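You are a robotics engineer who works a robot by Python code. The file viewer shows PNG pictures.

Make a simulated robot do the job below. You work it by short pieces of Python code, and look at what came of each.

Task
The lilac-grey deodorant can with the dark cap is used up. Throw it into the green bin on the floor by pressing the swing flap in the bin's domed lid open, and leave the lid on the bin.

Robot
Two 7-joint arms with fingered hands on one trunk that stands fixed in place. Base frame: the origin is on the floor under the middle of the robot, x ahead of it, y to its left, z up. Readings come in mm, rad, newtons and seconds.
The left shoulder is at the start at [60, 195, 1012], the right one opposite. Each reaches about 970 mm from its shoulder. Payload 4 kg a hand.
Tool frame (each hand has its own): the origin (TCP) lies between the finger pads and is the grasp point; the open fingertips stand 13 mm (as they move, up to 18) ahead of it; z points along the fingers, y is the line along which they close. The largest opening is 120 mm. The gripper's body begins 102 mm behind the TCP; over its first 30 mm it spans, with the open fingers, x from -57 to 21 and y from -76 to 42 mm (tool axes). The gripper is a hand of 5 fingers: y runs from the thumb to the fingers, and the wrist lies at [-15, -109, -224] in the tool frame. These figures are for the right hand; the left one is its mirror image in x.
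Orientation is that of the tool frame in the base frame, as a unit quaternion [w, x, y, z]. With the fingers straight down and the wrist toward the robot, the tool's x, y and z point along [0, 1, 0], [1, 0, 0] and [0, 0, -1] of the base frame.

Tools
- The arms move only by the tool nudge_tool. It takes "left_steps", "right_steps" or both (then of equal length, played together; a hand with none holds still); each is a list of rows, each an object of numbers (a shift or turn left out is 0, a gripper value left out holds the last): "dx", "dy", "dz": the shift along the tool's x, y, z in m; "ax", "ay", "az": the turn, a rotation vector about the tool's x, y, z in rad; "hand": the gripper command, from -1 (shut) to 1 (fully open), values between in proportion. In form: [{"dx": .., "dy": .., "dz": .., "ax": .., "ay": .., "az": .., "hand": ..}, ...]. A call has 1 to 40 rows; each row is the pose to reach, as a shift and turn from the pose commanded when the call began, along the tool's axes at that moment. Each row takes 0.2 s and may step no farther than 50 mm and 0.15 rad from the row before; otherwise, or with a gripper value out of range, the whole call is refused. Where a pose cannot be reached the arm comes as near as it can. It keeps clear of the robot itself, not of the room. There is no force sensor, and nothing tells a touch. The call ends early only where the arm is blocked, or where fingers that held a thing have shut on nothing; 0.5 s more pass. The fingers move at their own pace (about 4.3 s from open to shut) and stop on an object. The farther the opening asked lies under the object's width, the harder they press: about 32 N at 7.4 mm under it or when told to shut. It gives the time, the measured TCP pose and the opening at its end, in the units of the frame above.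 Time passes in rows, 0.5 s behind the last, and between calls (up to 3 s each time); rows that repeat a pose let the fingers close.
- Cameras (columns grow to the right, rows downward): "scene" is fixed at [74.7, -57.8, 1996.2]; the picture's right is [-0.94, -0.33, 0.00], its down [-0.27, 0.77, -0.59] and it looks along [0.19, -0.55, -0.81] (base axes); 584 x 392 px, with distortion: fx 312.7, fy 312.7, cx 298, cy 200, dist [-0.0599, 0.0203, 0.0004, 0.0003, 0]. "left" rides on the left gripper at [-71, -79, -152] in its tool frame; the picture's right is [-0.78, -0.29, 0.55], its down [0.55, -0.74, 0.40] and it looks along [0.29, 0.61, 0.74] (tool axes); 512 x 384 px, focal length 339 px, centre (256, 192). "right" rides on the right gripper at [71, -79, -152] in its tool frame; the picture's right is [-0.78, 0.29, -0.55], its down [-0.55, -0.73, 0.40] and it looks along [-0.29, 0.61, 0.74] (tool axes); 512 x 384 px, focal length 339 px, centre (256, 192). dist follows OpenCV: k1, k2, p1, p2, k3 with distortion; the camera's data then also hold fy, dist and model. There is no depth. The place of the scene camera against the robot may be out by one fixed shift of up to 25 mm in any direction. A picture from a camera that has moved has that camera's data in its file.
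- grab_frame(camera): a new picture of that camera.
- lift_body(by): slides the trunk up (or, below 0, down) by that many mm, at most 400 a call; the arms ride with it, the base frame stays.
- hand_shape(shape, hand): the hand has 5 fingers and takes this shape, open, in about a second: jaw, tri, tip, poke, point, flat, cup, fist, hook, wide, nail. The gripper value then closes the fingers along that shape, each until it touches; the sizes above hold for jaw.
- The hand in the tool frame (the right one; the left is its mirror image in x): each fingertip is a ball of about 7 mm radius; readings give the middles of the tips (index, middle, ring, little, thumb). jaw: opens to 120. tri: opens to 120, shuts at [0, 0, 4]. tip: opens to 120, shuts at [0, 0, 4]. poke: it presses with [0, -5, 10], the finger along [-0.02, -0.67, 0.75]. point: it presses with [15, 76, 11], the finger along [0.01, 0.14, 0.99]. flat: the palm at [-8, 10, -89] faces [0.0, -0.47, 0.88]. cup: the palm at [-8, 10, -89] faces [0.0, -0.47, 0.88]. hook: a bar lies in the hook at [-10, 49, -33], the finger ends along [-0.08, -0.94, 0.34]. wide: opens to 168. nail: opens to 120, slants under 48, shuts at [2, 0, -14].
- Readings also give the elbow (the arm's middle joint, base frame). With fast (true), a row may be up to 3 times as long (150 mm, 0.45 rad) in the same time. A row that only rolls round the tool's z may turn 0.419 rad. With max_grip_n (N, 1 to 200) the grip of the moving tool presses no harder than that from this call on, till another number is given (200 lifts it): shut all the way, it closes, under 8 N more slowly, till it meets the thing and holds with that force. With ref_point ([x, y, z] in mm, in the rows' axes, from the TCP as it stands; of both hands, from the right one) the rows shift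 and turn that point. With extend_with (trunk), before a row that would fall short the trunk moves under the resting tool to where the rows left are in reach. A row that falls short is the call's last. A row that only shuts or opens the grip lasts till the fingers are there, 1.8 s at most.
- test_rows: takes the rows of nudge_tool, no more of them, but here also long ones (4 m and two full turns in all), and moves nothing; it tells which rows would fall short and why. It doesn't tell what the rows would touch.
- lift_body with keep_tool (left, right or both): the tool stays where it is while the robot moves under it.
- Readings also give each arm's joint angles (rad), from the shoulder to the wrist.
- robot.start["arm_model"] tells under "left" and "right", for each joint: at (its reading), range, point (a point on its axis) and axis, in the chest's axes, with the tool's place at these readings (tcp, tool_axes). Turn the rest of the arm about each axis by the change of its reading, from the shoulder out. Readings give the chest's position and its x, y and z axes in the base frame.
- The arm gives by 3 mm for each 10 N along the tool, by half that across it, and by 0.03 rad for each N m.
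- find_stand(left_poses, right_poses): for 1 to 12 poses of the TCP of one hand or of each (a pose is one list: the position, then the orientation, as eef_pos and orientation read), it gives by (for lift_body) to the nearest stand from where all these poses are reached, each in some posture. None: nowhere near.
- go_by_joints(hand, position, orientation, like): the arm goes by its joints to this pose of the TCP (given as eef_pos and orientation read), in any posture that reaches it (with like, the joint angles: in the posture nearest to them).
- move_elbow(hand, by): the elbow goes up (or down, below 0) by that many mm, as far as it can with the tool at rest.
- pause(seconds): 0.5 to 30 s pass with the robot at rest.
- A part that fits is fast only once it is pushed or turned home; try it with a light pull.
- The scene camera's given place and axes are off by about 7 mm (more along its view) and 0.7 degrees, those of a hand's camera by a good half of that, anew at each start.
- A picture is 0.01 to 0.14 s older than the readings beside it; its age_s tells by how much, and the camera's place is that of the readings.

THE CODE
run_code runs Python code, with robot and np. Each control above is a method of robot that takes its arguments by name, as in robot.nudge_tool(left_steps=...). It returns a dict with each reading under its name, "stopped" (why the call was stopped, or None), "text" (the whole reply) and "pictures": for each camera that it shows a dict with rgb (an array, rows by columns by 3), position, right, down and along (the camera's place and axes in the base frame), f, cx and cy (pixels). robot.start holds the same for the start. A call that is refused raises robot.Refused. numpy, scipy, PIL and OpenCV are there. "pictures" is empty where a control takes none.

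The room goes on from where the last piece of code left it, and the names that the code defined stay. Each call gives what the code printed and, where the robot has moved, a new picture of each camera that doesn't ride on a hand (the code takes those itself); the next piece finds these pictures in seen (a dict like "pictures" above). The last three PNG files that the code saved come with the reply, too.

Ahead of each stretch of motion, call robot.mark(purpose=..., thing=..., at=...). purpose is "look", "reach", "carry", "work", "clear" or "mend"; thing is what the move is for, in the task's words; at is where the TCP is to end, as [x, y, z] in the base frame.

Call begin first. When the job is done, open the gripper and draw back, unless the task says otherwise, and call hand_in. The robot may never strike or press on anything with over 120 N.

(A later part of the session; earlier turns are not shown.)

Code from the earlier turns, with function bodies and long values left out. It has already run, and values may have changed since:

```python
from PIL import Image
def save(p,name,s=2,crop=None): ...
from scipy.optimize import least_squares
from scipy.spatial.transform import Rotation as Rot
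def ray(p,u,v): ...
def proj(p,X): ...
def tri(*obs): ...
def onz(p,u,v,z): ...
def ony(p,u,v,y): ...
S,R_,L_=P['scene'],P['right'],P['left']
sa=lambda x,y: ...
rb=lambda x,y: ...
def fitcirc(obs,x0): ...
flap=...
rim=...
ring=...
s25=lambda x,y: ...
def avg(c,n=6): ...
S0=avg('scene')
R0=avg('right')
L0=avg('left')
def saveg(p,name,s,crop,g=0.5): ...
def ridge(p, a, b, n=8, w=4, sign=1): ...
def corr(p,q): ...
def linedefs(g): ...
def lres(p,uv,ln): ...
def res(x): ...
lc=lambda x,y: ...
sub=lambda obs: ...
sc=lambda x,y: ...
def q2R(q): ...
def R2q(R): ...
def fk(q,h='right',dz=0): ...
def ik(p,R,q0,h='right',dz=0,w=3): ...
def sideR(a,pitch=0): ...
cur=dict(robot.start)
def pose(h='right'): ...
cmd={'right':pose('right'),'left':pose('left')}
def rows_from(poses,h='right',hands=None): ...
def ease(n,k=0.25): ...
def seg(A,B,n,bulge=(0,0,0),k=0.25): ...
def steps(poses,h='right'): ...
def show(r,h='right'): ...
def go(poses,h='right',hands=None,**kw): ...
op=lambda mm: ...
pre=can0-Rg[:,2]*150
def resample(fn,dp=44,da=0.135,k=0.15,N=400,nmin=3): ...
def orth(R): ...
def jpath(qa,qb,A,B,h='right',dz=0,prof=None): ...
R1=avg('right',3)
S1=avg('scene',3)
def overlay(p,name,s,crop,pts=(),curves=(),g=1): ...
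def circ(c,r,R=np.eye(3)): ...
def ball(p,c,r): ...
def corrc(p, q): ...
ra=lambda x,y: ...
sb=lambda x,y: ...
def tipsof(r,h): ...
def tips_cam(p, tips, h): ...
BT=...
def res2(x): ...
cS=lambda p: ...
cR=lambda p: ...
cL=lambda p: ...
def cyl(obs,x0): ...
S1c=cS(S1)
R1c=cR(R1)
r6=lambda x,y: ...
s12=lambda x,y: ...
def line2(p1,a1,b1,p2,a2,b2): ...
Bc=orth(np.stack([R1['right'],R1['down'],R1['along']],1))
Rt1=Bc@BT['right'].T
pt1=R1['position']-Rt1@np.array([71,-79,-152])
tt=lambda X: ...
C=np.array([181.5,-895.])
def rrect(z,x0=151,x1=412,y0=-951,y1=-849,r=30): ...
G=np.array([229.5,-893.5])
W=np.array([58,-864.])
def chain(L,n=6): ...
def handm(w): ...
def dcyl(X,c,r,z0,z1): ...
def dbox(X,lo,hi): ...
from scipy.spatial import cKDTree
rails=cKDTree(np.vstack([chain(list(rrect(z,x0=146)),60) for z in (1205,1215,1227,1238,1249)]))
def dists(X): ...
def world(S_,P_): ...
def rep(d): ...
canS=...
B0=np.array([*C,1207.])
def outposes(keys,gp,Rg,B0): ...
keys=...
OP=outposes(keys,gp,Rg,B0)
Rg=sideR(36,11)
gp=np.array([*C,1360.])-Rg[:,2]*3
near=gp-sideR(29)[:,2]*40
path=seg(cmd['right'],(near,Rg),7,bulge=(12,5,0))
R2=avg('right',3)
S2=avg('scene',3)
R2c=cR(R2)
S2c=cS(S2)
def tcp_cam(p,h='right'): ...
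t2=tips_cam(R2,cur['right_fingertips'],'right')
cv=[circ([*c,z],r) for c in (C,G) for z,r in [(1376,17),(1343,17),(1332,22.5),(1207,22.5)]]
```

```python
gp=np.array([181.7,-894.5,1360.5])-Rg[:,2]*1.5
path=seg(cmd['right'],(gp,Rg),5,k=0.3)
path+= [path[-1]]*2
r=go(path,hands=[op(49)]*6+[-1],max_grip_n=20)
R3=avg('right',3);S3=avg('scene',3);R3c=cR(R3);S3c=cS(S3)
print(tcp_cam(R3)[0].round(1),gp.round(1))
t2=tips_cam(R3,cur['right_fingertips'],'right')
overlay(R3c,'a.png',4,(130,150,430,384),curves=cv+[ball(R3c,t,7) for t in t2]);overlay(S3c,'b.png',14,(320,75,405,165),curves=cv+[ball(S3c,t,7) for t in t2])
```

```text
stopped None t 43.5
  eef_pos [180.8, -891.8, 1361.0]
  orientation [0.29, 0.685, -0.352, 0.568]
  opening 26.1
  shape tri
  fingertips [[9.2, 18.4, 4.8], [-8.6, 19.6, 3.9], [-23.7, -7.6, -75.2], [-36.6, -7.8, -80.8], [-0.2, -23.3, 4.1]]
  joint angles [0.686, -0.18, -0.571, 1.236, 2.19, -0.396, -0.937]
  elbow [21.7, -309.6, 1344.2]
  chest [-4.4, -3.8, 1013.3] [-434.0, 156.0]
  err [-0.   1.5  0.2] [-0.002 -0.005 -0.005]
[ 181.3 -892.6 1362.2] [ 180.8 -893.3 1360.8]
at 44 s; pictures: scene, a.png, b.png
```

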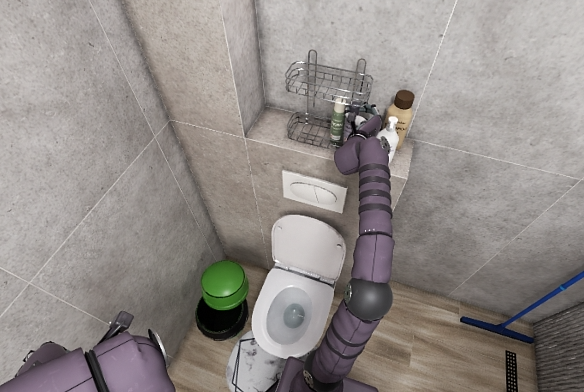

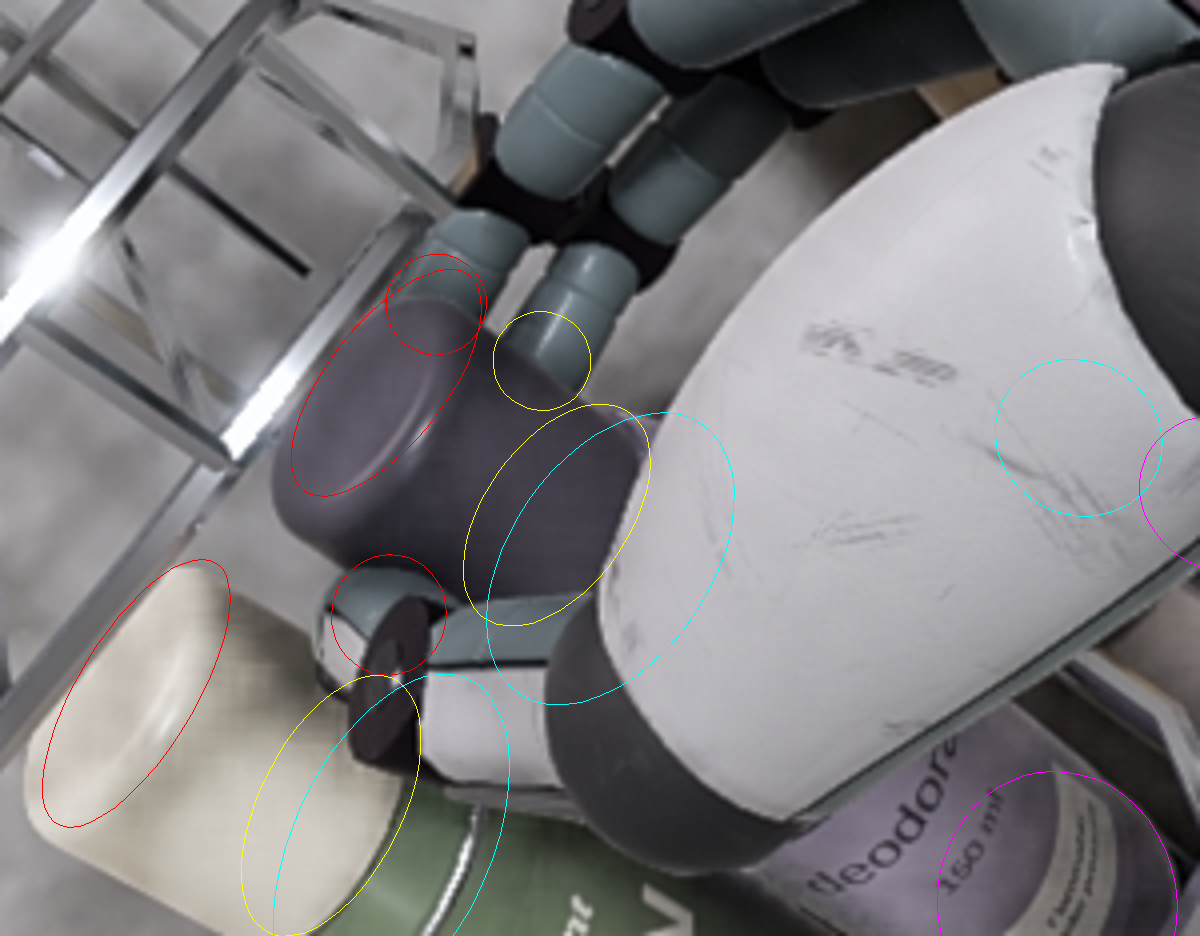

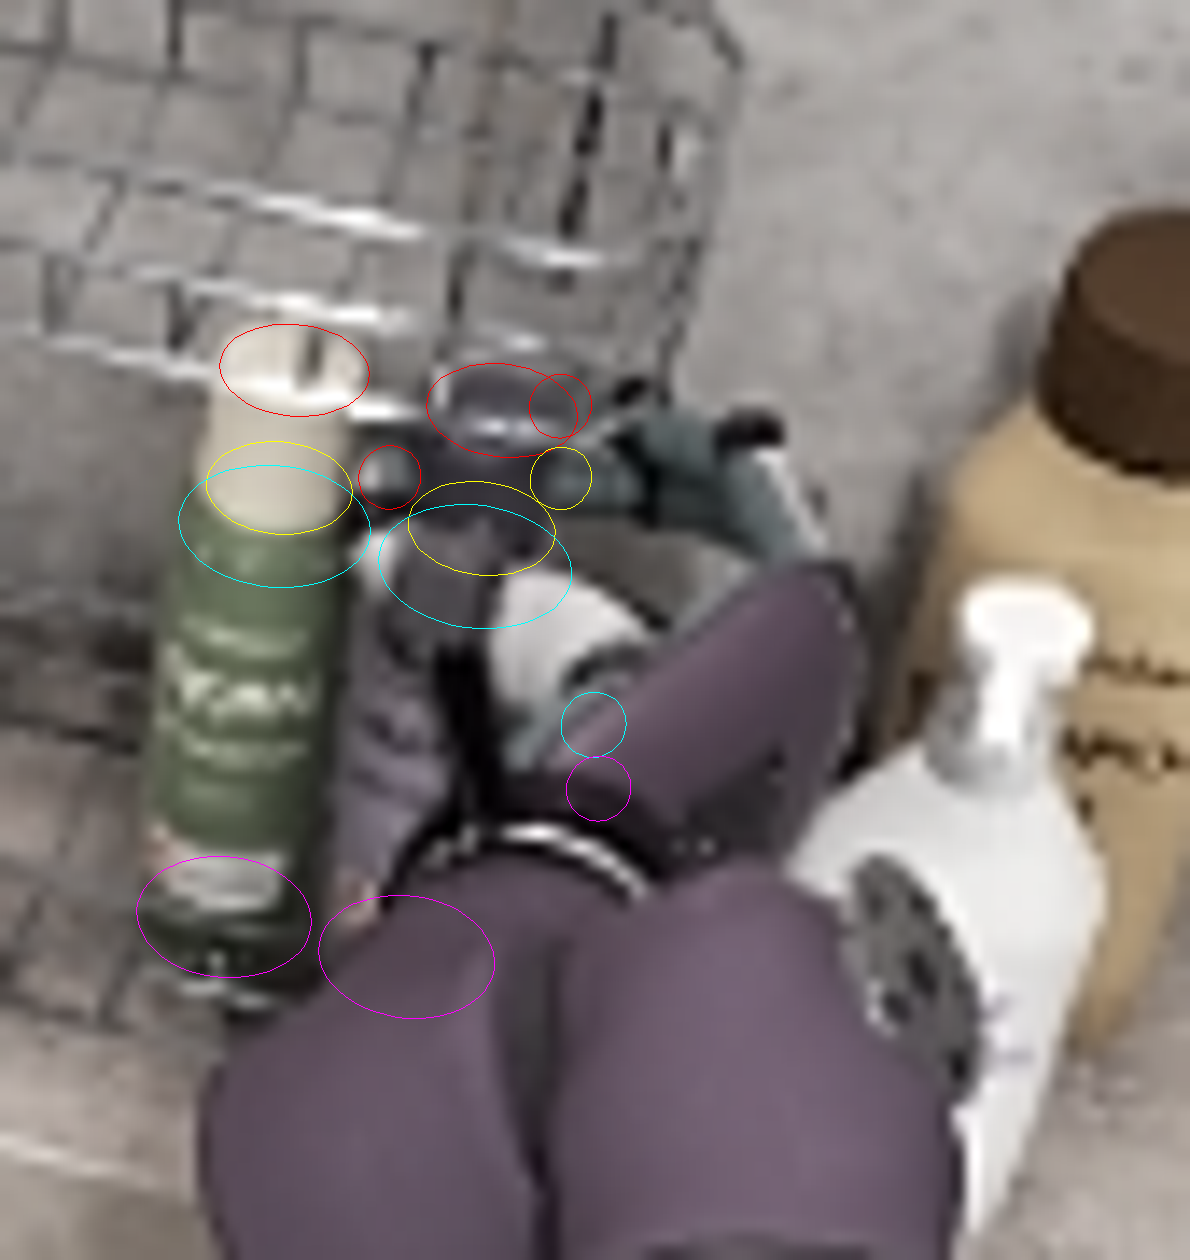

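```python
B0=np.array([*C,1207.])
keys=[(-1,0,4,0),(-2.5,-1,9,1.5),(-3,-2,12,5),(-3,-4,14,9.5),(-3,-6,16,14.5),(-3,-8,19,19.5),(-3,-8,21,23)]
OP=outposes(keys,gp,Rg,B0)
robot.mark(purpose='carry',thing='lilac-grey deodorant can',at=OP[-1][0][0].round().tolist())
r=go([T for T,_ in OP])
R4=avg('right',2);S4=avg('scene',2);R4c=cR(R4);S4c=cS(S4)
def cancv(Cn): return [circ(Cn[0]+Cn[1][:,2]*z,r,Cn[1]) for z,r in [(169,17),(136,17),(125,22.5),(0,22.5)]]
cv4=cancv(OP[-1][1])+cv[4:]+[rrect(z,x0=146) for z in (1205,1249,1404,1449)]
overlay(R4c,'a.png',3,(100,100,512,384),curves=cv4);overlay(S4c,'b.png',10,(290,55,415,175),curves=cv4)
```

```text
stopped None t 47.1
  eef_pos [168.0, -840.9, 1368.5]
  orientation [0.41, 0.602, -0.239, 0.642]
  opening 25.6
  shape tri
  fingertips [[9.1, 16.9, 5.1], [-8.7, 18.9, 3.8], [-24.7, -5.9, -79.2], [-39.1, -6.8, -84.0], [-0.3, -25.1, 3.3]]
  joint angles [0.934, -0.29, -0.159, 1.667, 0.721, -0.618, 0.553]
  elbow [17.9, -268.6, 1356.5]
  chest [-4.3, -3.7, 1013.4] [-434.0, 156.0]
  err [-1.5  1.  -0.4] [-0.     0.004 -0.002]
at 48 s; pictures: scene, a.png, b.png
```

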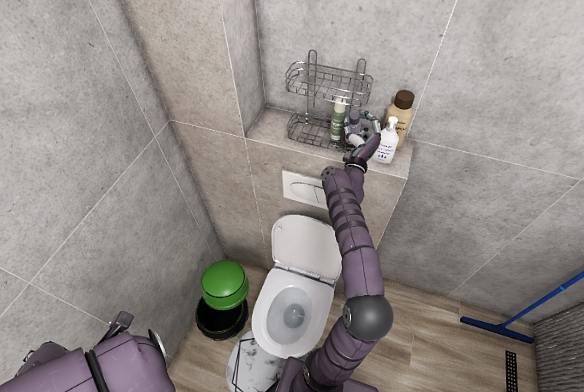

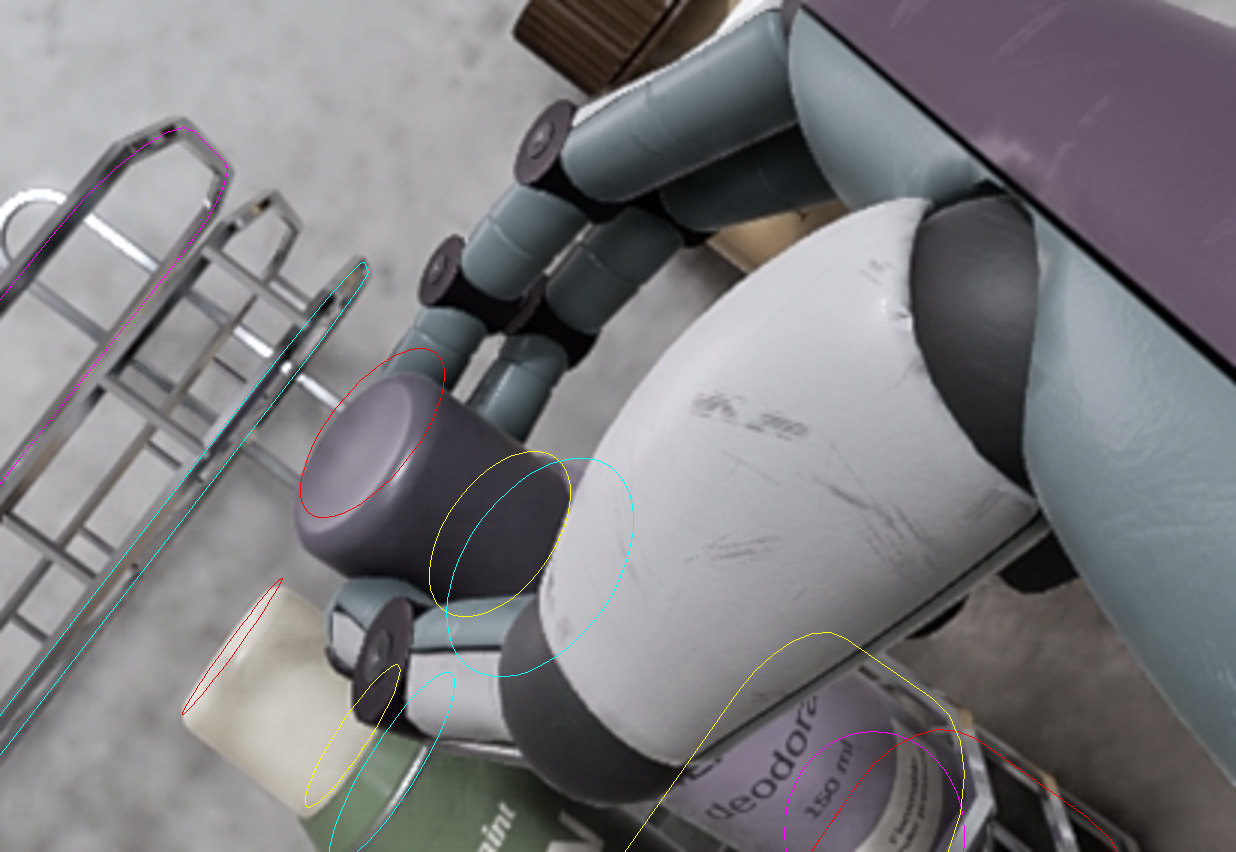

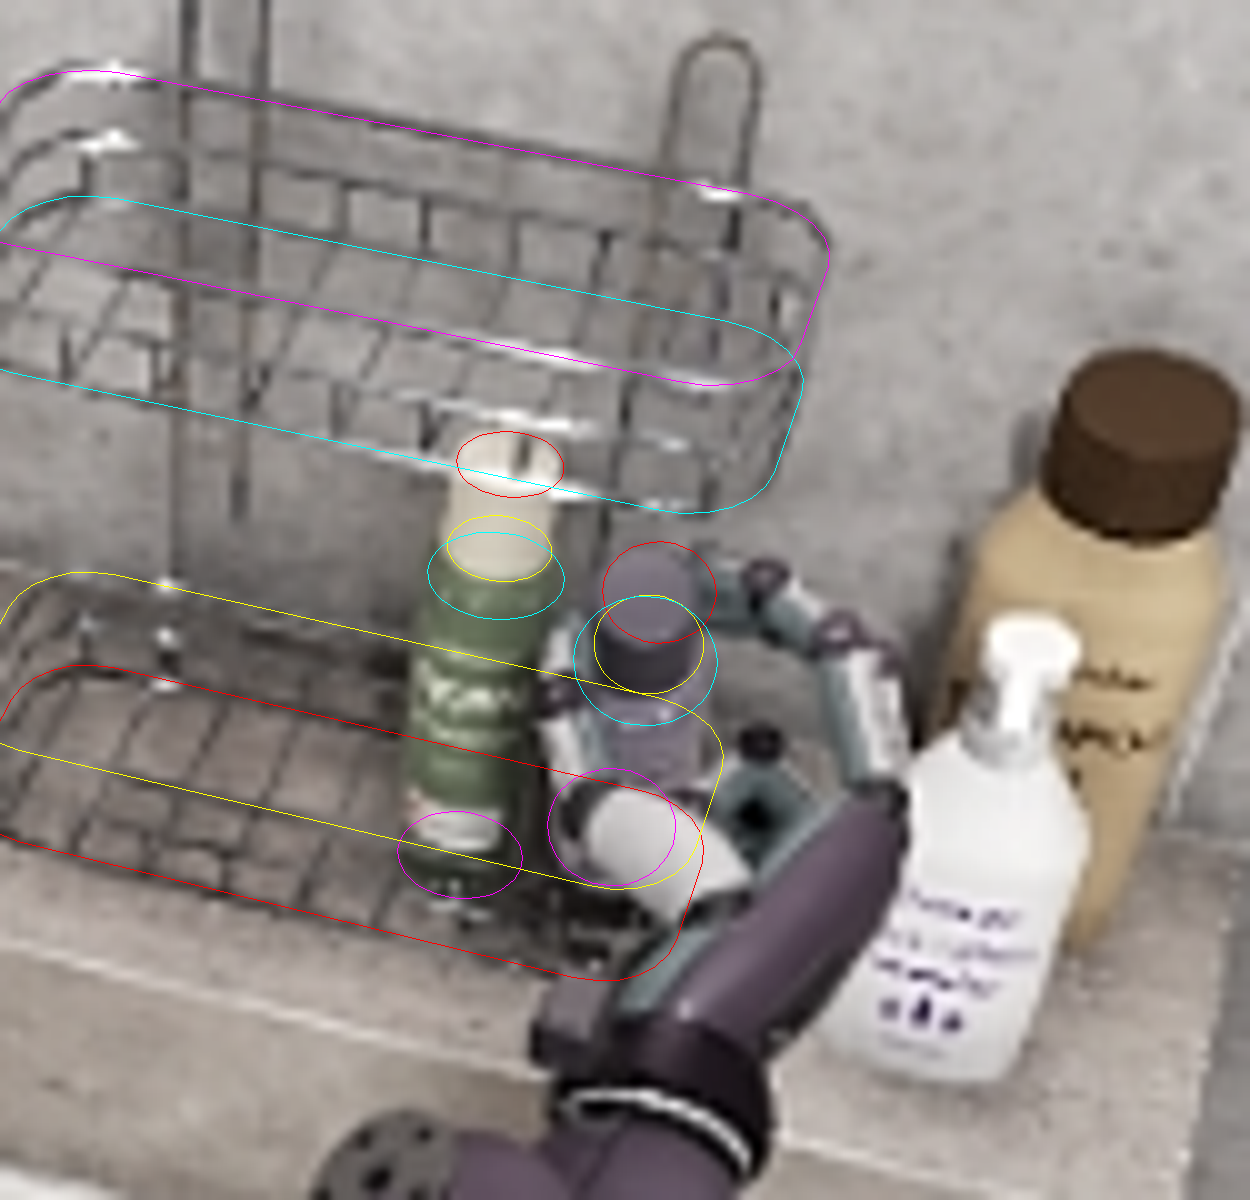

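```python
Sc,Rc,Lc=cS(S0),cR(R0),cL(L0)
sub=lambda obs:[(Sc if p is S else Rc,u,v) for p,u,v in obs]
print('flap',fitcirc(sub(flap),[700,-400,400,100]))
print('rim',fitcirc(sub(rim)+[(Lc,*lc(455,240)),(Lc,*lc(472,320))],[700,-400,400,100]))
print('ring',fitcirc(sub(ring)+[(Lc,*lc(*a)) for a in [(440,198),(330,265),(250,420),(275,560),(360,660),(460,722)]],[700,-400,300,100]))
print('toilet',[onz(Sc,u,v,420) for u,v in [(252,325),(285,358),(333,290),(272,268)]],ony(Sc,305,215,-760))
Sm=dict(S1);Sm['rgbf']=np.mean([p['rgbf'] for p in (S0,S1,S2,S3,S4)],0)
saveg(Sm,'a.png',14,(190,255,260,348),0.8)
print(np.abs(S4['rgbf']-S0['rgbf'])[255:345,190:250].mean())
```

```text
flap (array([ 668.5, -514.3,  415.1,  110.6]), array([ 4.1,  1.1, -4.3, -2.2, -0.5,  2. , -3.3, -1.7, -5. ,  0.2,  2.9,  0.7, -0.8,  5.6,  5.8,  1.3, -5.7]))
rim (array([ 675.5, -504.4,  296. ,  133.5]), array([-1.9,  0.9,  0.2, -1.5,  0.4, -0.3, -1.2,  1.2,  0.2, -0.3,  2.4, -0.9,  1.1, -0.2]))
ring (array([ 655. , -388.5,  279.1,  125.5]), array([ 0.2, -3.5,  2.3,  1.3, -1.4,  1.5,  2.3,  0. ,  0.7,  2.2,  0.7, -4.2, -0.8,  0.3, -1.7,  2.8,  2. , -0.6, -0.5, -1.6, -2.1]))
toilet [array([ 420.9, -352.1,  420. ]), array([ 218.1, -267.2,  420. ]), array([  97.2, -650.8,  420. ]), array([ 439.9, -660.2,  420. ])] [ 294.8 -760.   871.3]
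8.647664609053498
at 48 s; pictures: a.png
```

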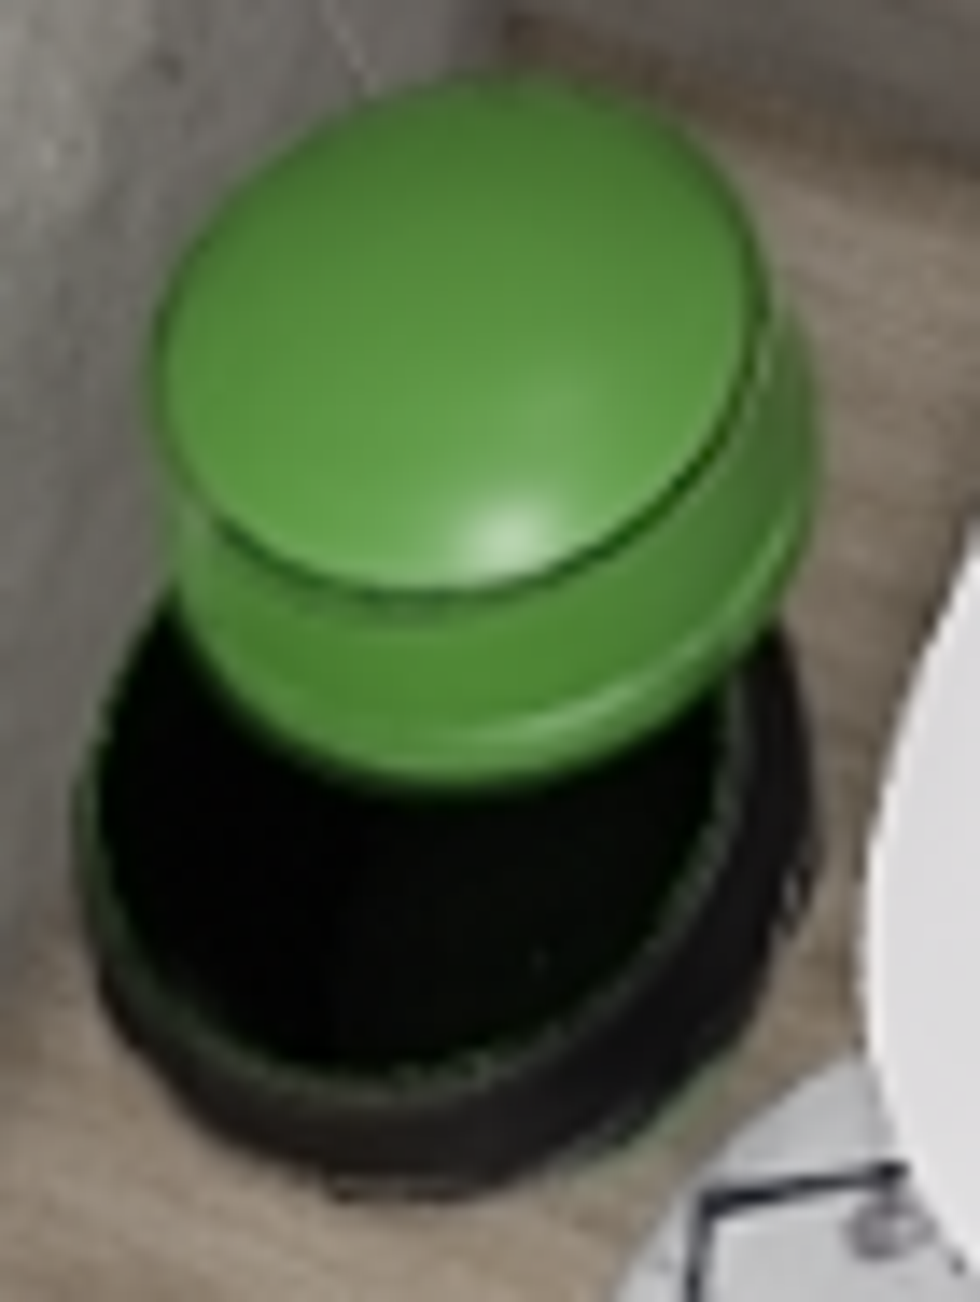

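```python
def strip(ps,name,crop,s,cols=3,g=0.8):
    ims=[]
    for p in ps:
        im=p.get('rgbf',p['rgb'].astype(float))[crop[1]:crop[3],crop[0]:crop[2]]/255
        I=Image.fromarray((im**g*255).astype(np.uint8));ims.append(I.resize((int(I.width*s),int(I.height*s)),Image.BICUBIC))
    w,h=ims[0].size;O=Image.new('RGB',(w*cols,h*((len(ims)+cols-1)//cols)))
    for i,I in enumerate(ims):O.paste(I,(w*(i%cols),h*(i//cols)))
    O.save(name)
allS=[robot.start['pictures']['scene'],S0,S1,S2,S3,S4]
strip(allS,'a.png',(190,255,260,348),7)
for p in allS:
    im=p['rgb'][255:320,190:260].astype(float);m=np.clip((im[...,1]-im[...,0]-10)/20,0,1);yy,xx=np.mgrid[:65,:70];print(m.sum().round(),((m*xx).sum()/m.sum()).round(2),((m*yy).sum()/m.sum()).round(2))
```

```text
1890.0 32.46 32.46
1888.0 32.82 31.92
1883.0 33.25 30.98
1879.0 33.47 30.63
1874.0 33.66 30.34
1879.0 33.75 30.16
at 48 s; pictures: a.png
```

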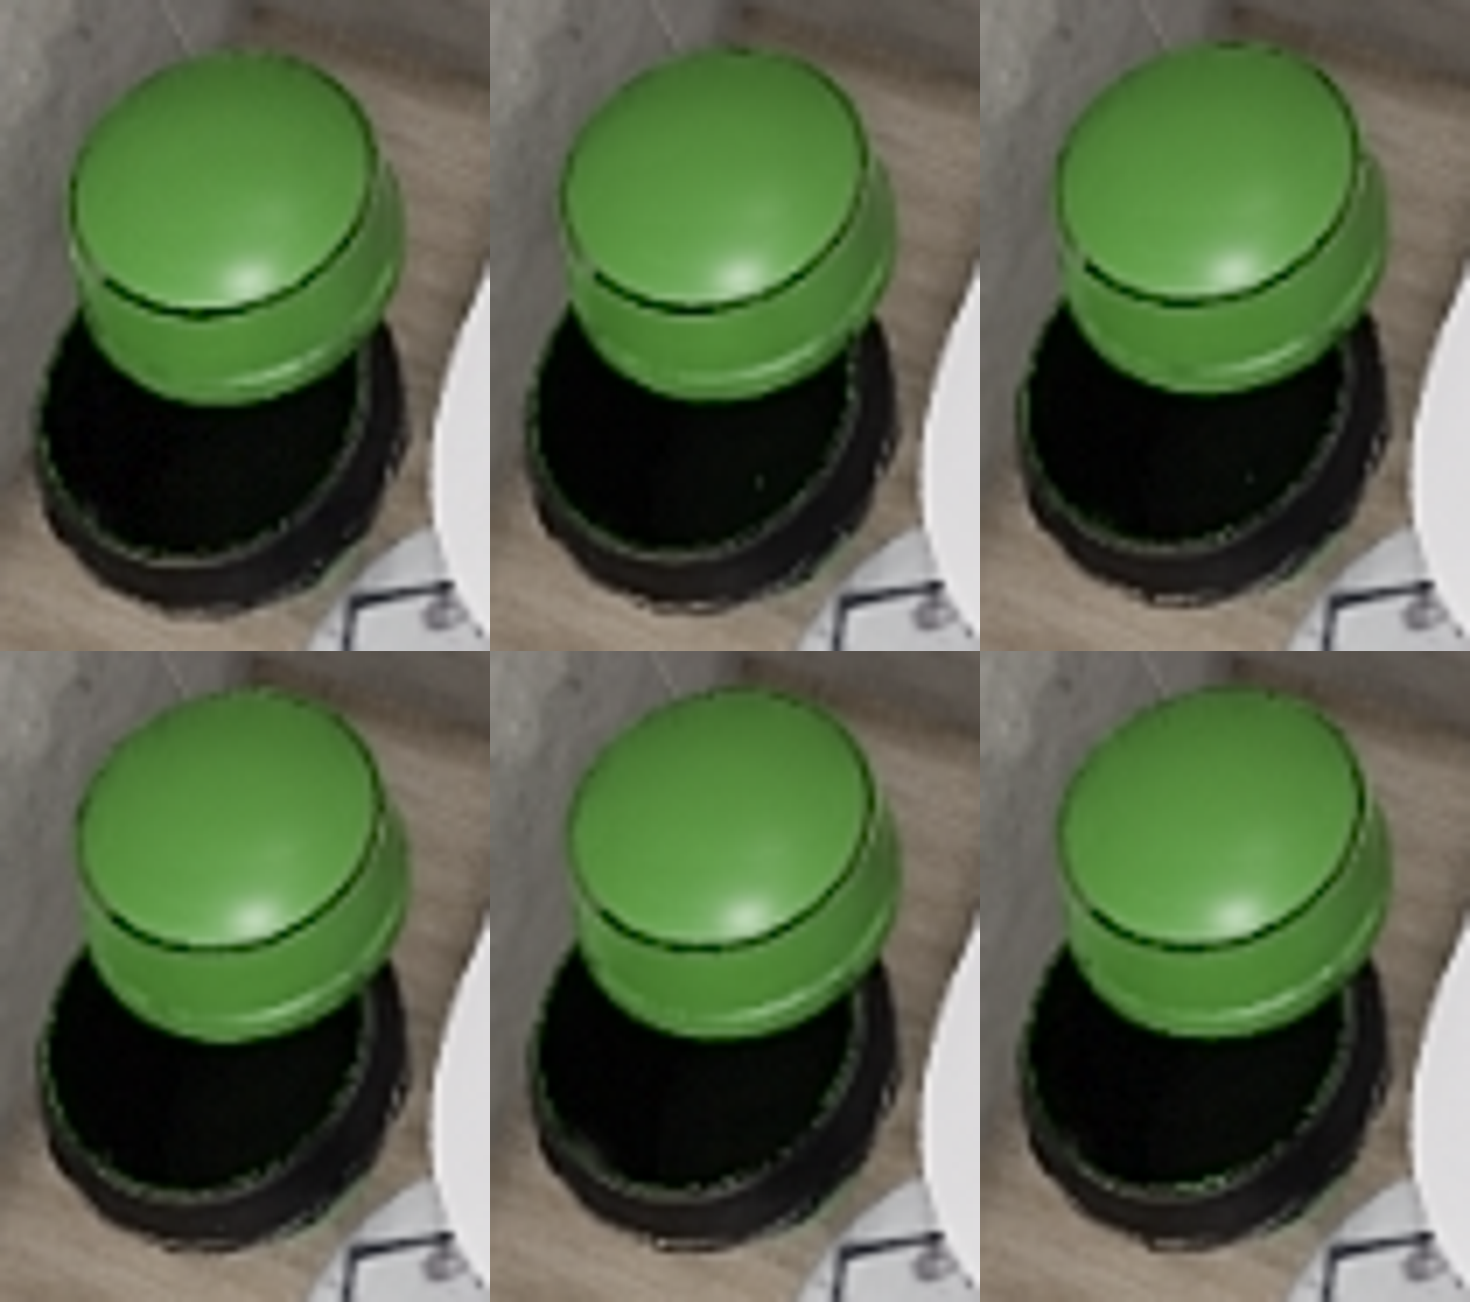

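```python
keys2=[(-3,-6,25,26),(-3,0,35,29),(-4,10,51,30),(-5,23,70,30),(-5,43,88,28),(0,68,96,24)]
OP2=outposes(keys2,gp,Rg,B0);out=[T for T,_ in OP2]
def headR(hd,pitch): return sideR(90+hd,pitch)
Rv=headR(-22,46)
d=Rv@np.array([-0.12,0.26,1.1]);d/=np.linalg.norm(d)
camv=np.array([668,-490,360])-d*590;pv=camv-Rv@np.array([71,-79,-152]);print(camv.round(),pv.round())
q=np.array(cur['right_joint angles'])
for T in out: q,e=ik(*T,q)
print(q.round(2),out[-1][0].round())
can_t=(Rg.T@(B0-gp),Rg.T)   # can bottom and axes in tool frame
print(can_t)
A=out[-1];Bv=(pv,Rv);rv=Rot.from_matrix(A[1].T@Rv).as_rotvec()
def bez(Ps,s):
    Ps=[np.array(p,float) for p in Ps]
    while len(Ps)>1: Ps=[a*(1-s)+b*s for a,b in zip(Ps,Ps[1:])]
    return Ps[0]
ctrl=[A[0],A[0]+[130,170,20],[600,-580,1150],pv]
fn=lambda s:(bez(ctrl,s),A[1]@Rot.from_rotvec(rv*s).as_matrix())
car=resample(fn,dp=47,k=0.08)
print(len(car),steps(out+car))
for T in car:
    q,e=ik(*T,q);pts=fk(q)[2];Cn=(T[0]+T[1]@can_t[0],T[1]@can_t[1])
    print(T[0].round(),q.round(2),round(e,1),pts[3].round(),pts[5].round(),round(min(dists(world(canS,Cn)).values())),round(min(dists(world(handm(30),T)).values())))
for z in (620,480):
    q,e=ik(np.array([625,-470,z]),headR(-28,18),q);print(q.round(2),e,fk(q)[2][[3,5]].round())
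```

```text
[ 392. -233.  814.] [ 413. -327.  655.]
[ 1.01 -0.49 -0.02  1.66  1.02 -0.54  0.22] [ 172. -764. 1443.]
(array([-150.62501974,    0.45569603,   31.07086013]), array([[ 0.11215471, -0.15436772,  0.98162718],
       [-0.80901699, -0.58778525,  0.        ],
       [ 0.57698598, -0.79415307, -0.190809  ]]))
24 (np.float64(47.0), 0.079)
[ 180. -754. 1444.] [ 1.03 -0.51  0.    1.67  1.08 -0.53  0.16] 0.0 [ -11. -196. 1359.] [ 135. -519. 1372.] 45 68
[ 205. -727. 1442.] [ 1.03 -0.55  0.05  1.68  1.25 -0.52 -0.04] 0.0 [ -17. -179. 1358.] [ 152. -491. 1383.] 70 95
[ 239. -697. 1430.] [ 1.01 -0.59  0.11  1.71  1.41 -0.56 -0.23] 0.0 [ -24. -169. 1356.] [ 176. -460. 1387.] 91 124
[ 273. -672. 1411.] [ 0.99 -0.6   0.18  1.75  1.5  -0.61 -0.33] 0.0 [ -28. -165. 1354.] [ 201. -435. 1383.] 98 150
[ 306. -649. 1385.] [ 0.97 -0.6   0.25  1.79  1.55 -0.67 -0.37] 0.0 [ -27. -166. 1355.] [ 226. -414. 1372.] 107 173
[ 336. -630. 1355.] [ 0.97 -0.58  0.32  1.83  1.57 -0.72 -0.38] 0.0 [ -23. -169. 1356.] [ 250. -396. 1355.] 125 194
[ 363. -612. 1322.] [ 0.97 -0.56  0.38  1.87  1.58 -0.77 -0.36] 0.0 [ -16. -175. 1358.] [ 272. -380. 1335.] 149 201
[ 388. -595. 1286.] [ 0.97 -0.52  0.45  1.92  1.58 -0.82 -0.32] 0.0 [  -8. -183. 1360.] [ 292. -366. 1311.] 171 198
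[ 409. -578. 1247.] [ 0.98 -0.48  0.52  1.97  1.56 -0.86 -0.27] 0.0 [   2. -194. 1362.] [ 309. -353. 1284.] 192 203
[ 427. -562. 1207.] [ 0.98 -0.42  0.58  2.02  1.54 -0.91 -0.21] 0.0 [  13. -208. 1363.] [ 324. -341. 1255.] 213 214
[ 442. -546. 1166.] [ 0.98 -0.36  0.65  2.06  1.51 -0.97 -0.14] 0.0 [  27. -225. 1364.] [ 336. -329. 1225.] 233 229
[ 454. -530. 1123.] [ 0.98 -0.28  0.71  2.11  1.47 -1.03 -0.06] 0.0 [  42. -247. 1362.] [ 346. -317. 1192.] 250 244
[ 463. -513. 1080.] [ 0.97 -0.18  0.76  2.16  1.42 -1.1   0.02] 0.0 [  61. -273. 1358.] [ 353. -304. 1159.] 267 259
[ 469. -496. 1037.] [ 0.95 -0.07  0.79  2.2   1.37 -1.19  0.1 ] 0.0 [  83. -302. 1349.] [ 357. -292. 1124.] 285 275
[ 473. -479.  993.] [ 0.92  0.05  0.81  2.24  1.32 -1.28  0.18] 0.0 [ 109. -332. 1335.] [ 359. -279. 1090.] 303 292
[ 473. -462.  950.] [ 0.88  0.18  0.81  2.28  1.26 -1.37  0.26] 0.0 [ 138. -360. 1316.] [ 359. -266. 1054.] 321 309
[ 471. -444.  906.] [ 0.84  0.32  0.79  2.31  1.21 -1.45  0.33] 0.0 [ 170. -384. 1291.] [ 356. -253. 1019.] 339 326
[ 467. -425.  863.] [ 0.8   0.45  0.76  2.33  1.16 -1.53  0.41] 0.0 [ 203. -403. 1261.] [ 352. -239.  983.] 358 343
[ 460. -406.  821.] [ 0.76  0.59  0.72  2.34  1.11 -1.6   0.49] 0.0 [ 236. -416. 1227.] [ 345. -225.  947.] 376 360
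[ 451. -387.  779.] [ 0.73  0.73  0.67  2.34  1.06 -1.66  0.56] 0.0 [ 267. -422. 1189.] [ 336. -210.  912.] 395 378
[ 440. -368.  738.] [ 0.7   0.86  0.62  2.34  1.01 -1.71  0.63] 0.0 [ 294. -424. 1147.] [ 326. -195.  877.] 415 396
[ 428. -348.  697.] [ 0.68  1.    0.57  2.32  0.96 -1.76  0.7 ] 0.0 [ 317. -421. 1104.] [ 314. -180.  842.] 434 415
[ 417. -332.  666.] [ 0.66  1.1   0.54  2.3   0.92 -1.79  0.75] 0.0 [ 332. -415. 1070.] [ 304. -168.  815.] 450 429
[ 413. -327.  655.] [ 0.66  1.14  0.52  2.29  0.9  -1.79  0.76] 0.0 [ 336. -412. 1058.] [ 300. -164.  806.] 455 434
[ 0.63  1.35  0.39  1.51  0.54 -1.61  0.76] 0.04384156356103158 [[ 353. -393.  985.]
 [ 484. -272.  675.]]
[ 0.64  1.74  0.36  1.02  0.41 -1.46  0.77] 0.05074079613007059 [[ 342. -343.  857.]
 [ 484. -272.  535.]]
at 48 s; pictures: none, as the robot has not moved
```

```python
Rv=headR(-20,53)
d=Rv@np.array([-0.12,0.26,1.1]);d/=np.linalg.norm(d)
camv=np.array([668,-490,360])-d*570;pv=camv-Rv@np.array([71,-79,-152]);print(camv.round(),pv.round())
rv=Rot.from_matrix(A[1].T@Rv).as_rotvec()
ctrl=[A[0],A[0]+[130,160,10],[540,-580,1150],pv]
car=resample(lambda s:(bez(ctrl,s),A[1]@Rot.from_rotvec(rv*s).as_matrix()),dp=47,k=0.1)
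path=out+car[1:];print(len(path),steps(path))
t=robot.test_rows(right_steps=rows_from(path))['text'];print(t)
if t.startswith('every row'):
    robot.mark(purpose='carry',thing='lilac-grey deodorant can',at=pv.round().tolist())
    r=go(path)
    R5=avg('right',1);S5=avg('scene',1);R5c=cR(R5);S5c=cS(S5)
    saveg(R5,'a.png',4,(0,120,300,384),0.7);saveg(S5,'b.png',2.5,(0,0,584,392),1)
```

```text
[ 446. -270.  837.] [ 451. -357.  673.]
29 (np.float64(45.7), 0.089)
every row is in reach
right fingertips at the last pose, as now bent (base frame): [[455.0, -376.0, 673.0], [440.0, -373.0, 663.0], [390.0, -327.0, 720.0], [379.0, -322.0, 715.0], [462.0, -334.0, 669.0]]
stopped None t 55.7
  eef_pos [452.2, -357.5, 672.3]
  orientation [0.057, 0.934, -0.164, 0.313]
  opening 24.7
  shape tri
  fingertips [[9.9, 17.7, 5.0], [-9.4, 20.1, 4.4], [-24.7, -5.9, -79.2], [-39.1, -6.8, -84.0], [-0.9, -24.4, 4.2]]
  joint angles [0.785, 1.011, 0.658, 2.208, 0.951, -1.642, 0.424]
  elbow [296.3, -444.7, 1094.3]
  chest [-2.1, -3.1, 1012.6] [-434.0, 156.0]
  err [ 0.7 -1.  -0.3] [-0.004 -0.     0.   ]
at 56 s; pictures: scene, a.png, b.png
```

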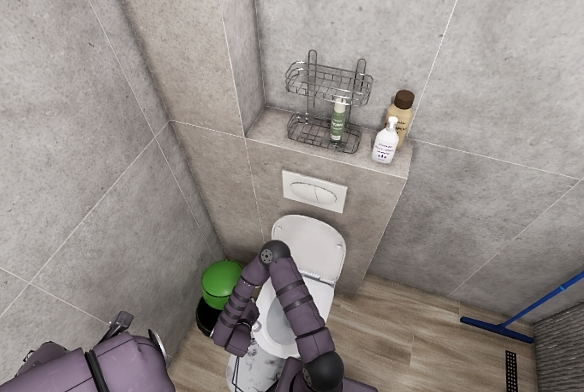

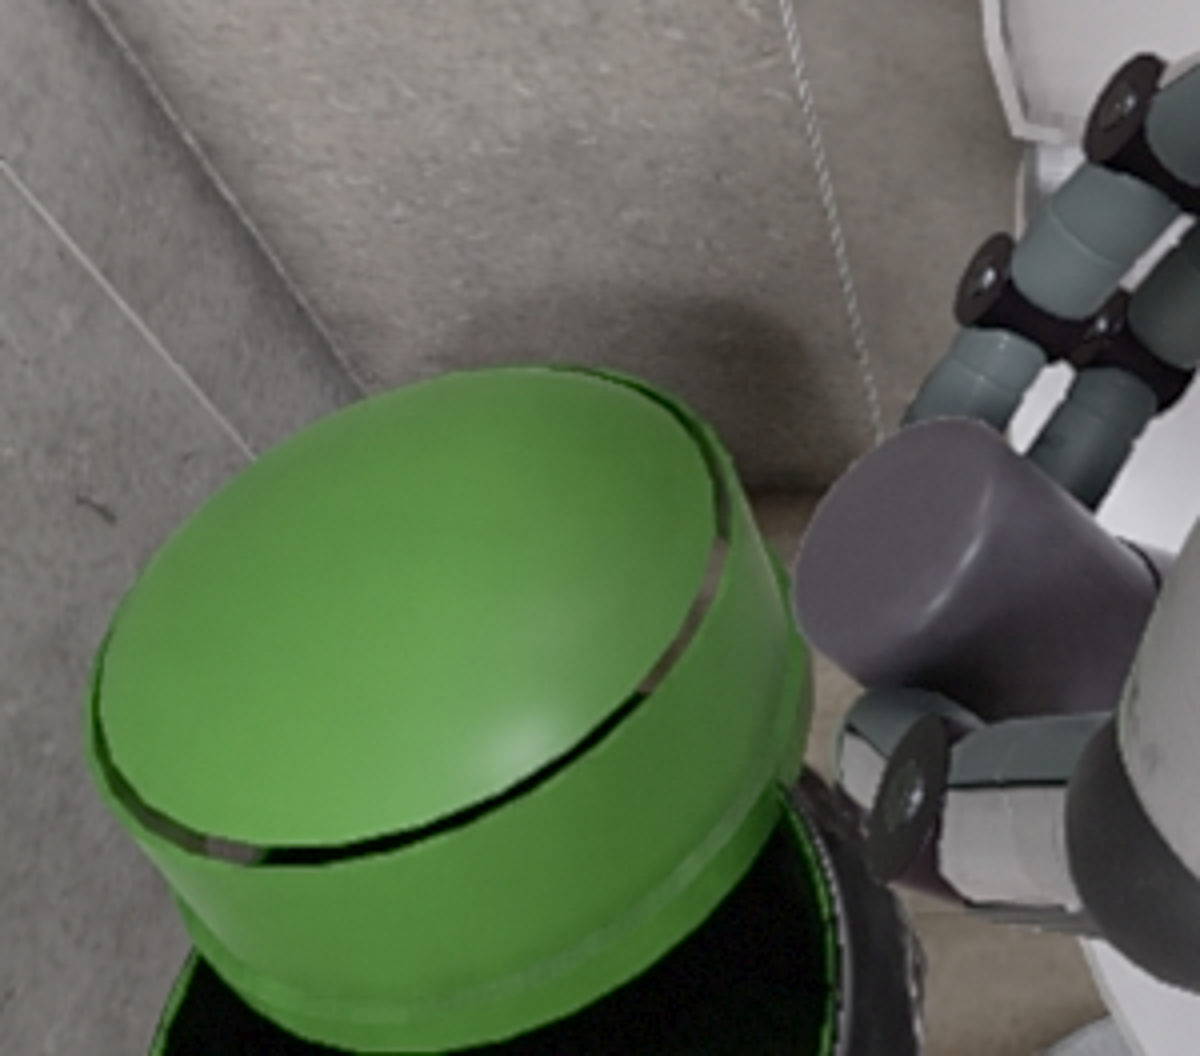

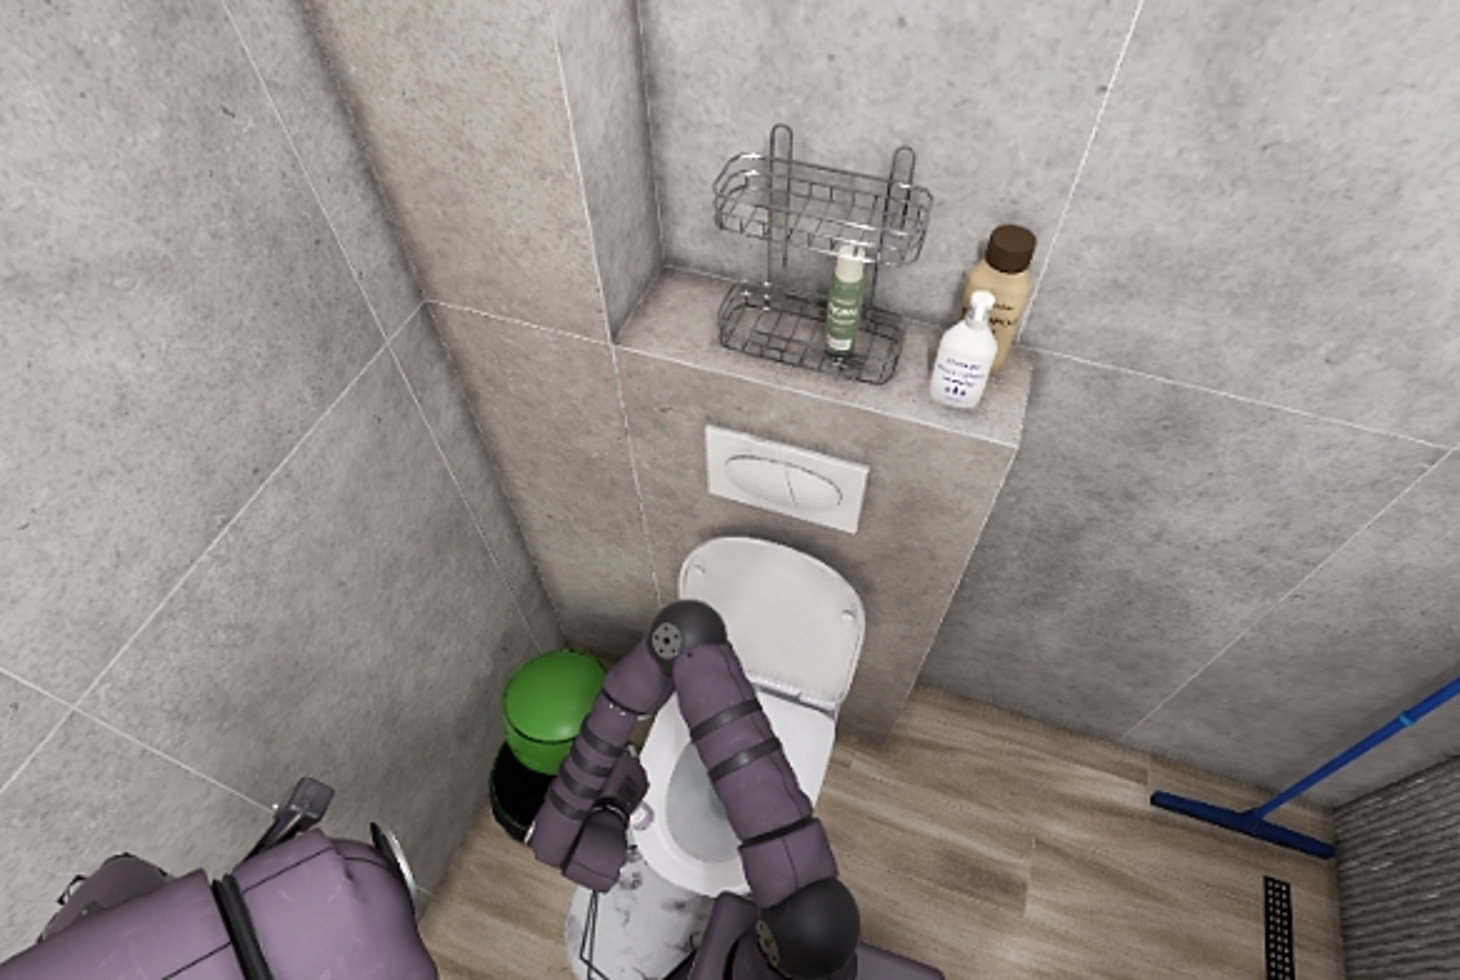

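```python
r4=lambda x,y:(x/4-.5,120+y/4-.5)
def tiltR(a,b): return Rot.from_rotvec([a,b,0]).as_matrix()
def cres(p,uv,c,r,n):
    o,d=ray(p,*uv);X=o+d*((c-o)@n)/(d@n);return np.linalg.norm(X-c)-r
inner=[r4(*a) for a in [(92,700),(105,775),(150,828),(230,860),(330,861),(450,832),(550,778),(640,705),(705,610),(730,520),(712,440),(660,388),(600,370)]]
flapE=[r4(*a) for a in [(100,690),(113,765),(160,815),(235,843),(330,845),(440,817),(540,767),(630,697),(692,605),(716,525),(700,448),(652,393),(595,373)]]
lidlow=[r4(*a) for a in [(205,960),(260,1015),(340,1046),(420,1053),(540,1025),(650,955),(735,865),(780,785),(806,720),(809,670)]]
binr=[r4(*a) for a in [(790,800),(820,865),(837,950),(836,1040),(192,960),(158,1040)]]
s7=lambda x,y:(190+(x-980)/7-.5,255+(y-651)/7-.5)
gapS=[s7(*a) for a in [(1060,840),(1090,910),(1140,940),(1200,948),(1270,928),(1335,875),(1363,800),(1340,730)]]
lowS=[s7(*a) for a in [(1085,975),(1140,1025),(1215,1039),(1300,1012),(1365,950),(1392,875)]]
binS=[s7(*a) for a in [(1024,1060),(1045,1140),(1100,1183),(1170,1194),(1260,1165),(1335,1090),(1352,1010),(1045,985)]]
def f(x):
    c=x[:3];n=tiltR(*x[3:5])[:,2];out=[cres(R5c,u,c,x[5],n) for u in inner]
    out+=[cres(S4c,u,c,x[5]-2,n)/3 for u in gapS]
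    c2=c-n*x[6];out+=[cres(R5c,u,c2,x[7],n) for u in lidlow]+[cres(S4c,u,c2,x[7],n)/3 for u in lowS]
    out+=[cres(R5c,u,x[8:11],x[11],np.array([0,0,1.])) for u in binr]+[cres(S4c,u,x[8:11],x[11],np.array([0,0,1.]))/3 for u in binS]
    return out
r=least_squares(f,[668,-520,415,0,0,112,120,133,655,-400,280,125]);LF=r.x;print(LF.round(3),np.round(r.fun,1))
def f2(x): return [cres(R5c,u,x[:3],x[5],tiltR(*x[3:5])[:,2]) for u in flapE]+list((x[:3]-LF[:3])/1.5)
r=least_squares(f2,[*LF[:5],107]);print(r.x.round(3),np.round(r.fun,1))
Rl=tiltR(*LF[3:5])
T=tcp_cam(R5);Cn=(T[0]+T[1]@can_t[0],T[1]@can_t[1])
lidcv=[circ(LF[:3],LF[5],Rl),circ(LF[:3]-Rl[:,2]*LF[6],LF[7],Rl),circ(LF[8:11],LF[11])]
overlay(R5c,'a.png',3,(0,100,512,384),curves=cancv(Cn)+lidcv,g=.7);overlay(S5c,'b.png',10,(185,245,285,360),curves=cancv(Cn)+lidcv)
im=R5['rgbf'][200:384,10:220];g_=im[...,1];from scipy.ndimage import gaussian_filter
hp=gaussian_filter(g_,0.8)-gaussian_filter(g_,4);Image.fromarray(np.clip(128+hp*25,0,255).astype(np.uint8)).resize((1260,1104),Image.BICUBIC).save('c.png')
```

```text
[ 677.867 -535.25   378.871    0.167    0.013  116.069  105.703  129.888  655.806 -401.371  276.641  127.522] [-2.7 -1.3 -0.3  0.2 -0.1  0.6 -0.2  0.2 -0.5  0.4  1.6  2.4 -0.5  1.7  1.3  0.5 -0.1 -1.1 -1.3 -0.5  0.8  0.1  0.1  0.4  1.7  2.4 -0.2 -2.1 -3.
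 -0.2 -0.   1.3  1.9  1.6  0.  -1.2 -0.8  1.1 -0.  -0.6 -0.2 -0.1 -0.3  0.6  1.7  0.8 -0.4 -1.   0.2 -0.4 -1.2]
[ 677.884 -536.046  379.37     0.167    0.029  111.794] [-0.1  0.3  0.1 -0.2 -0.2 -0.4 -0.1  1.  -0.4 -0.1 -0.6  1.1 -0.3  0.  -0.5  0.3]
at 56 s; pictures: a.png, b.png, c.png
```

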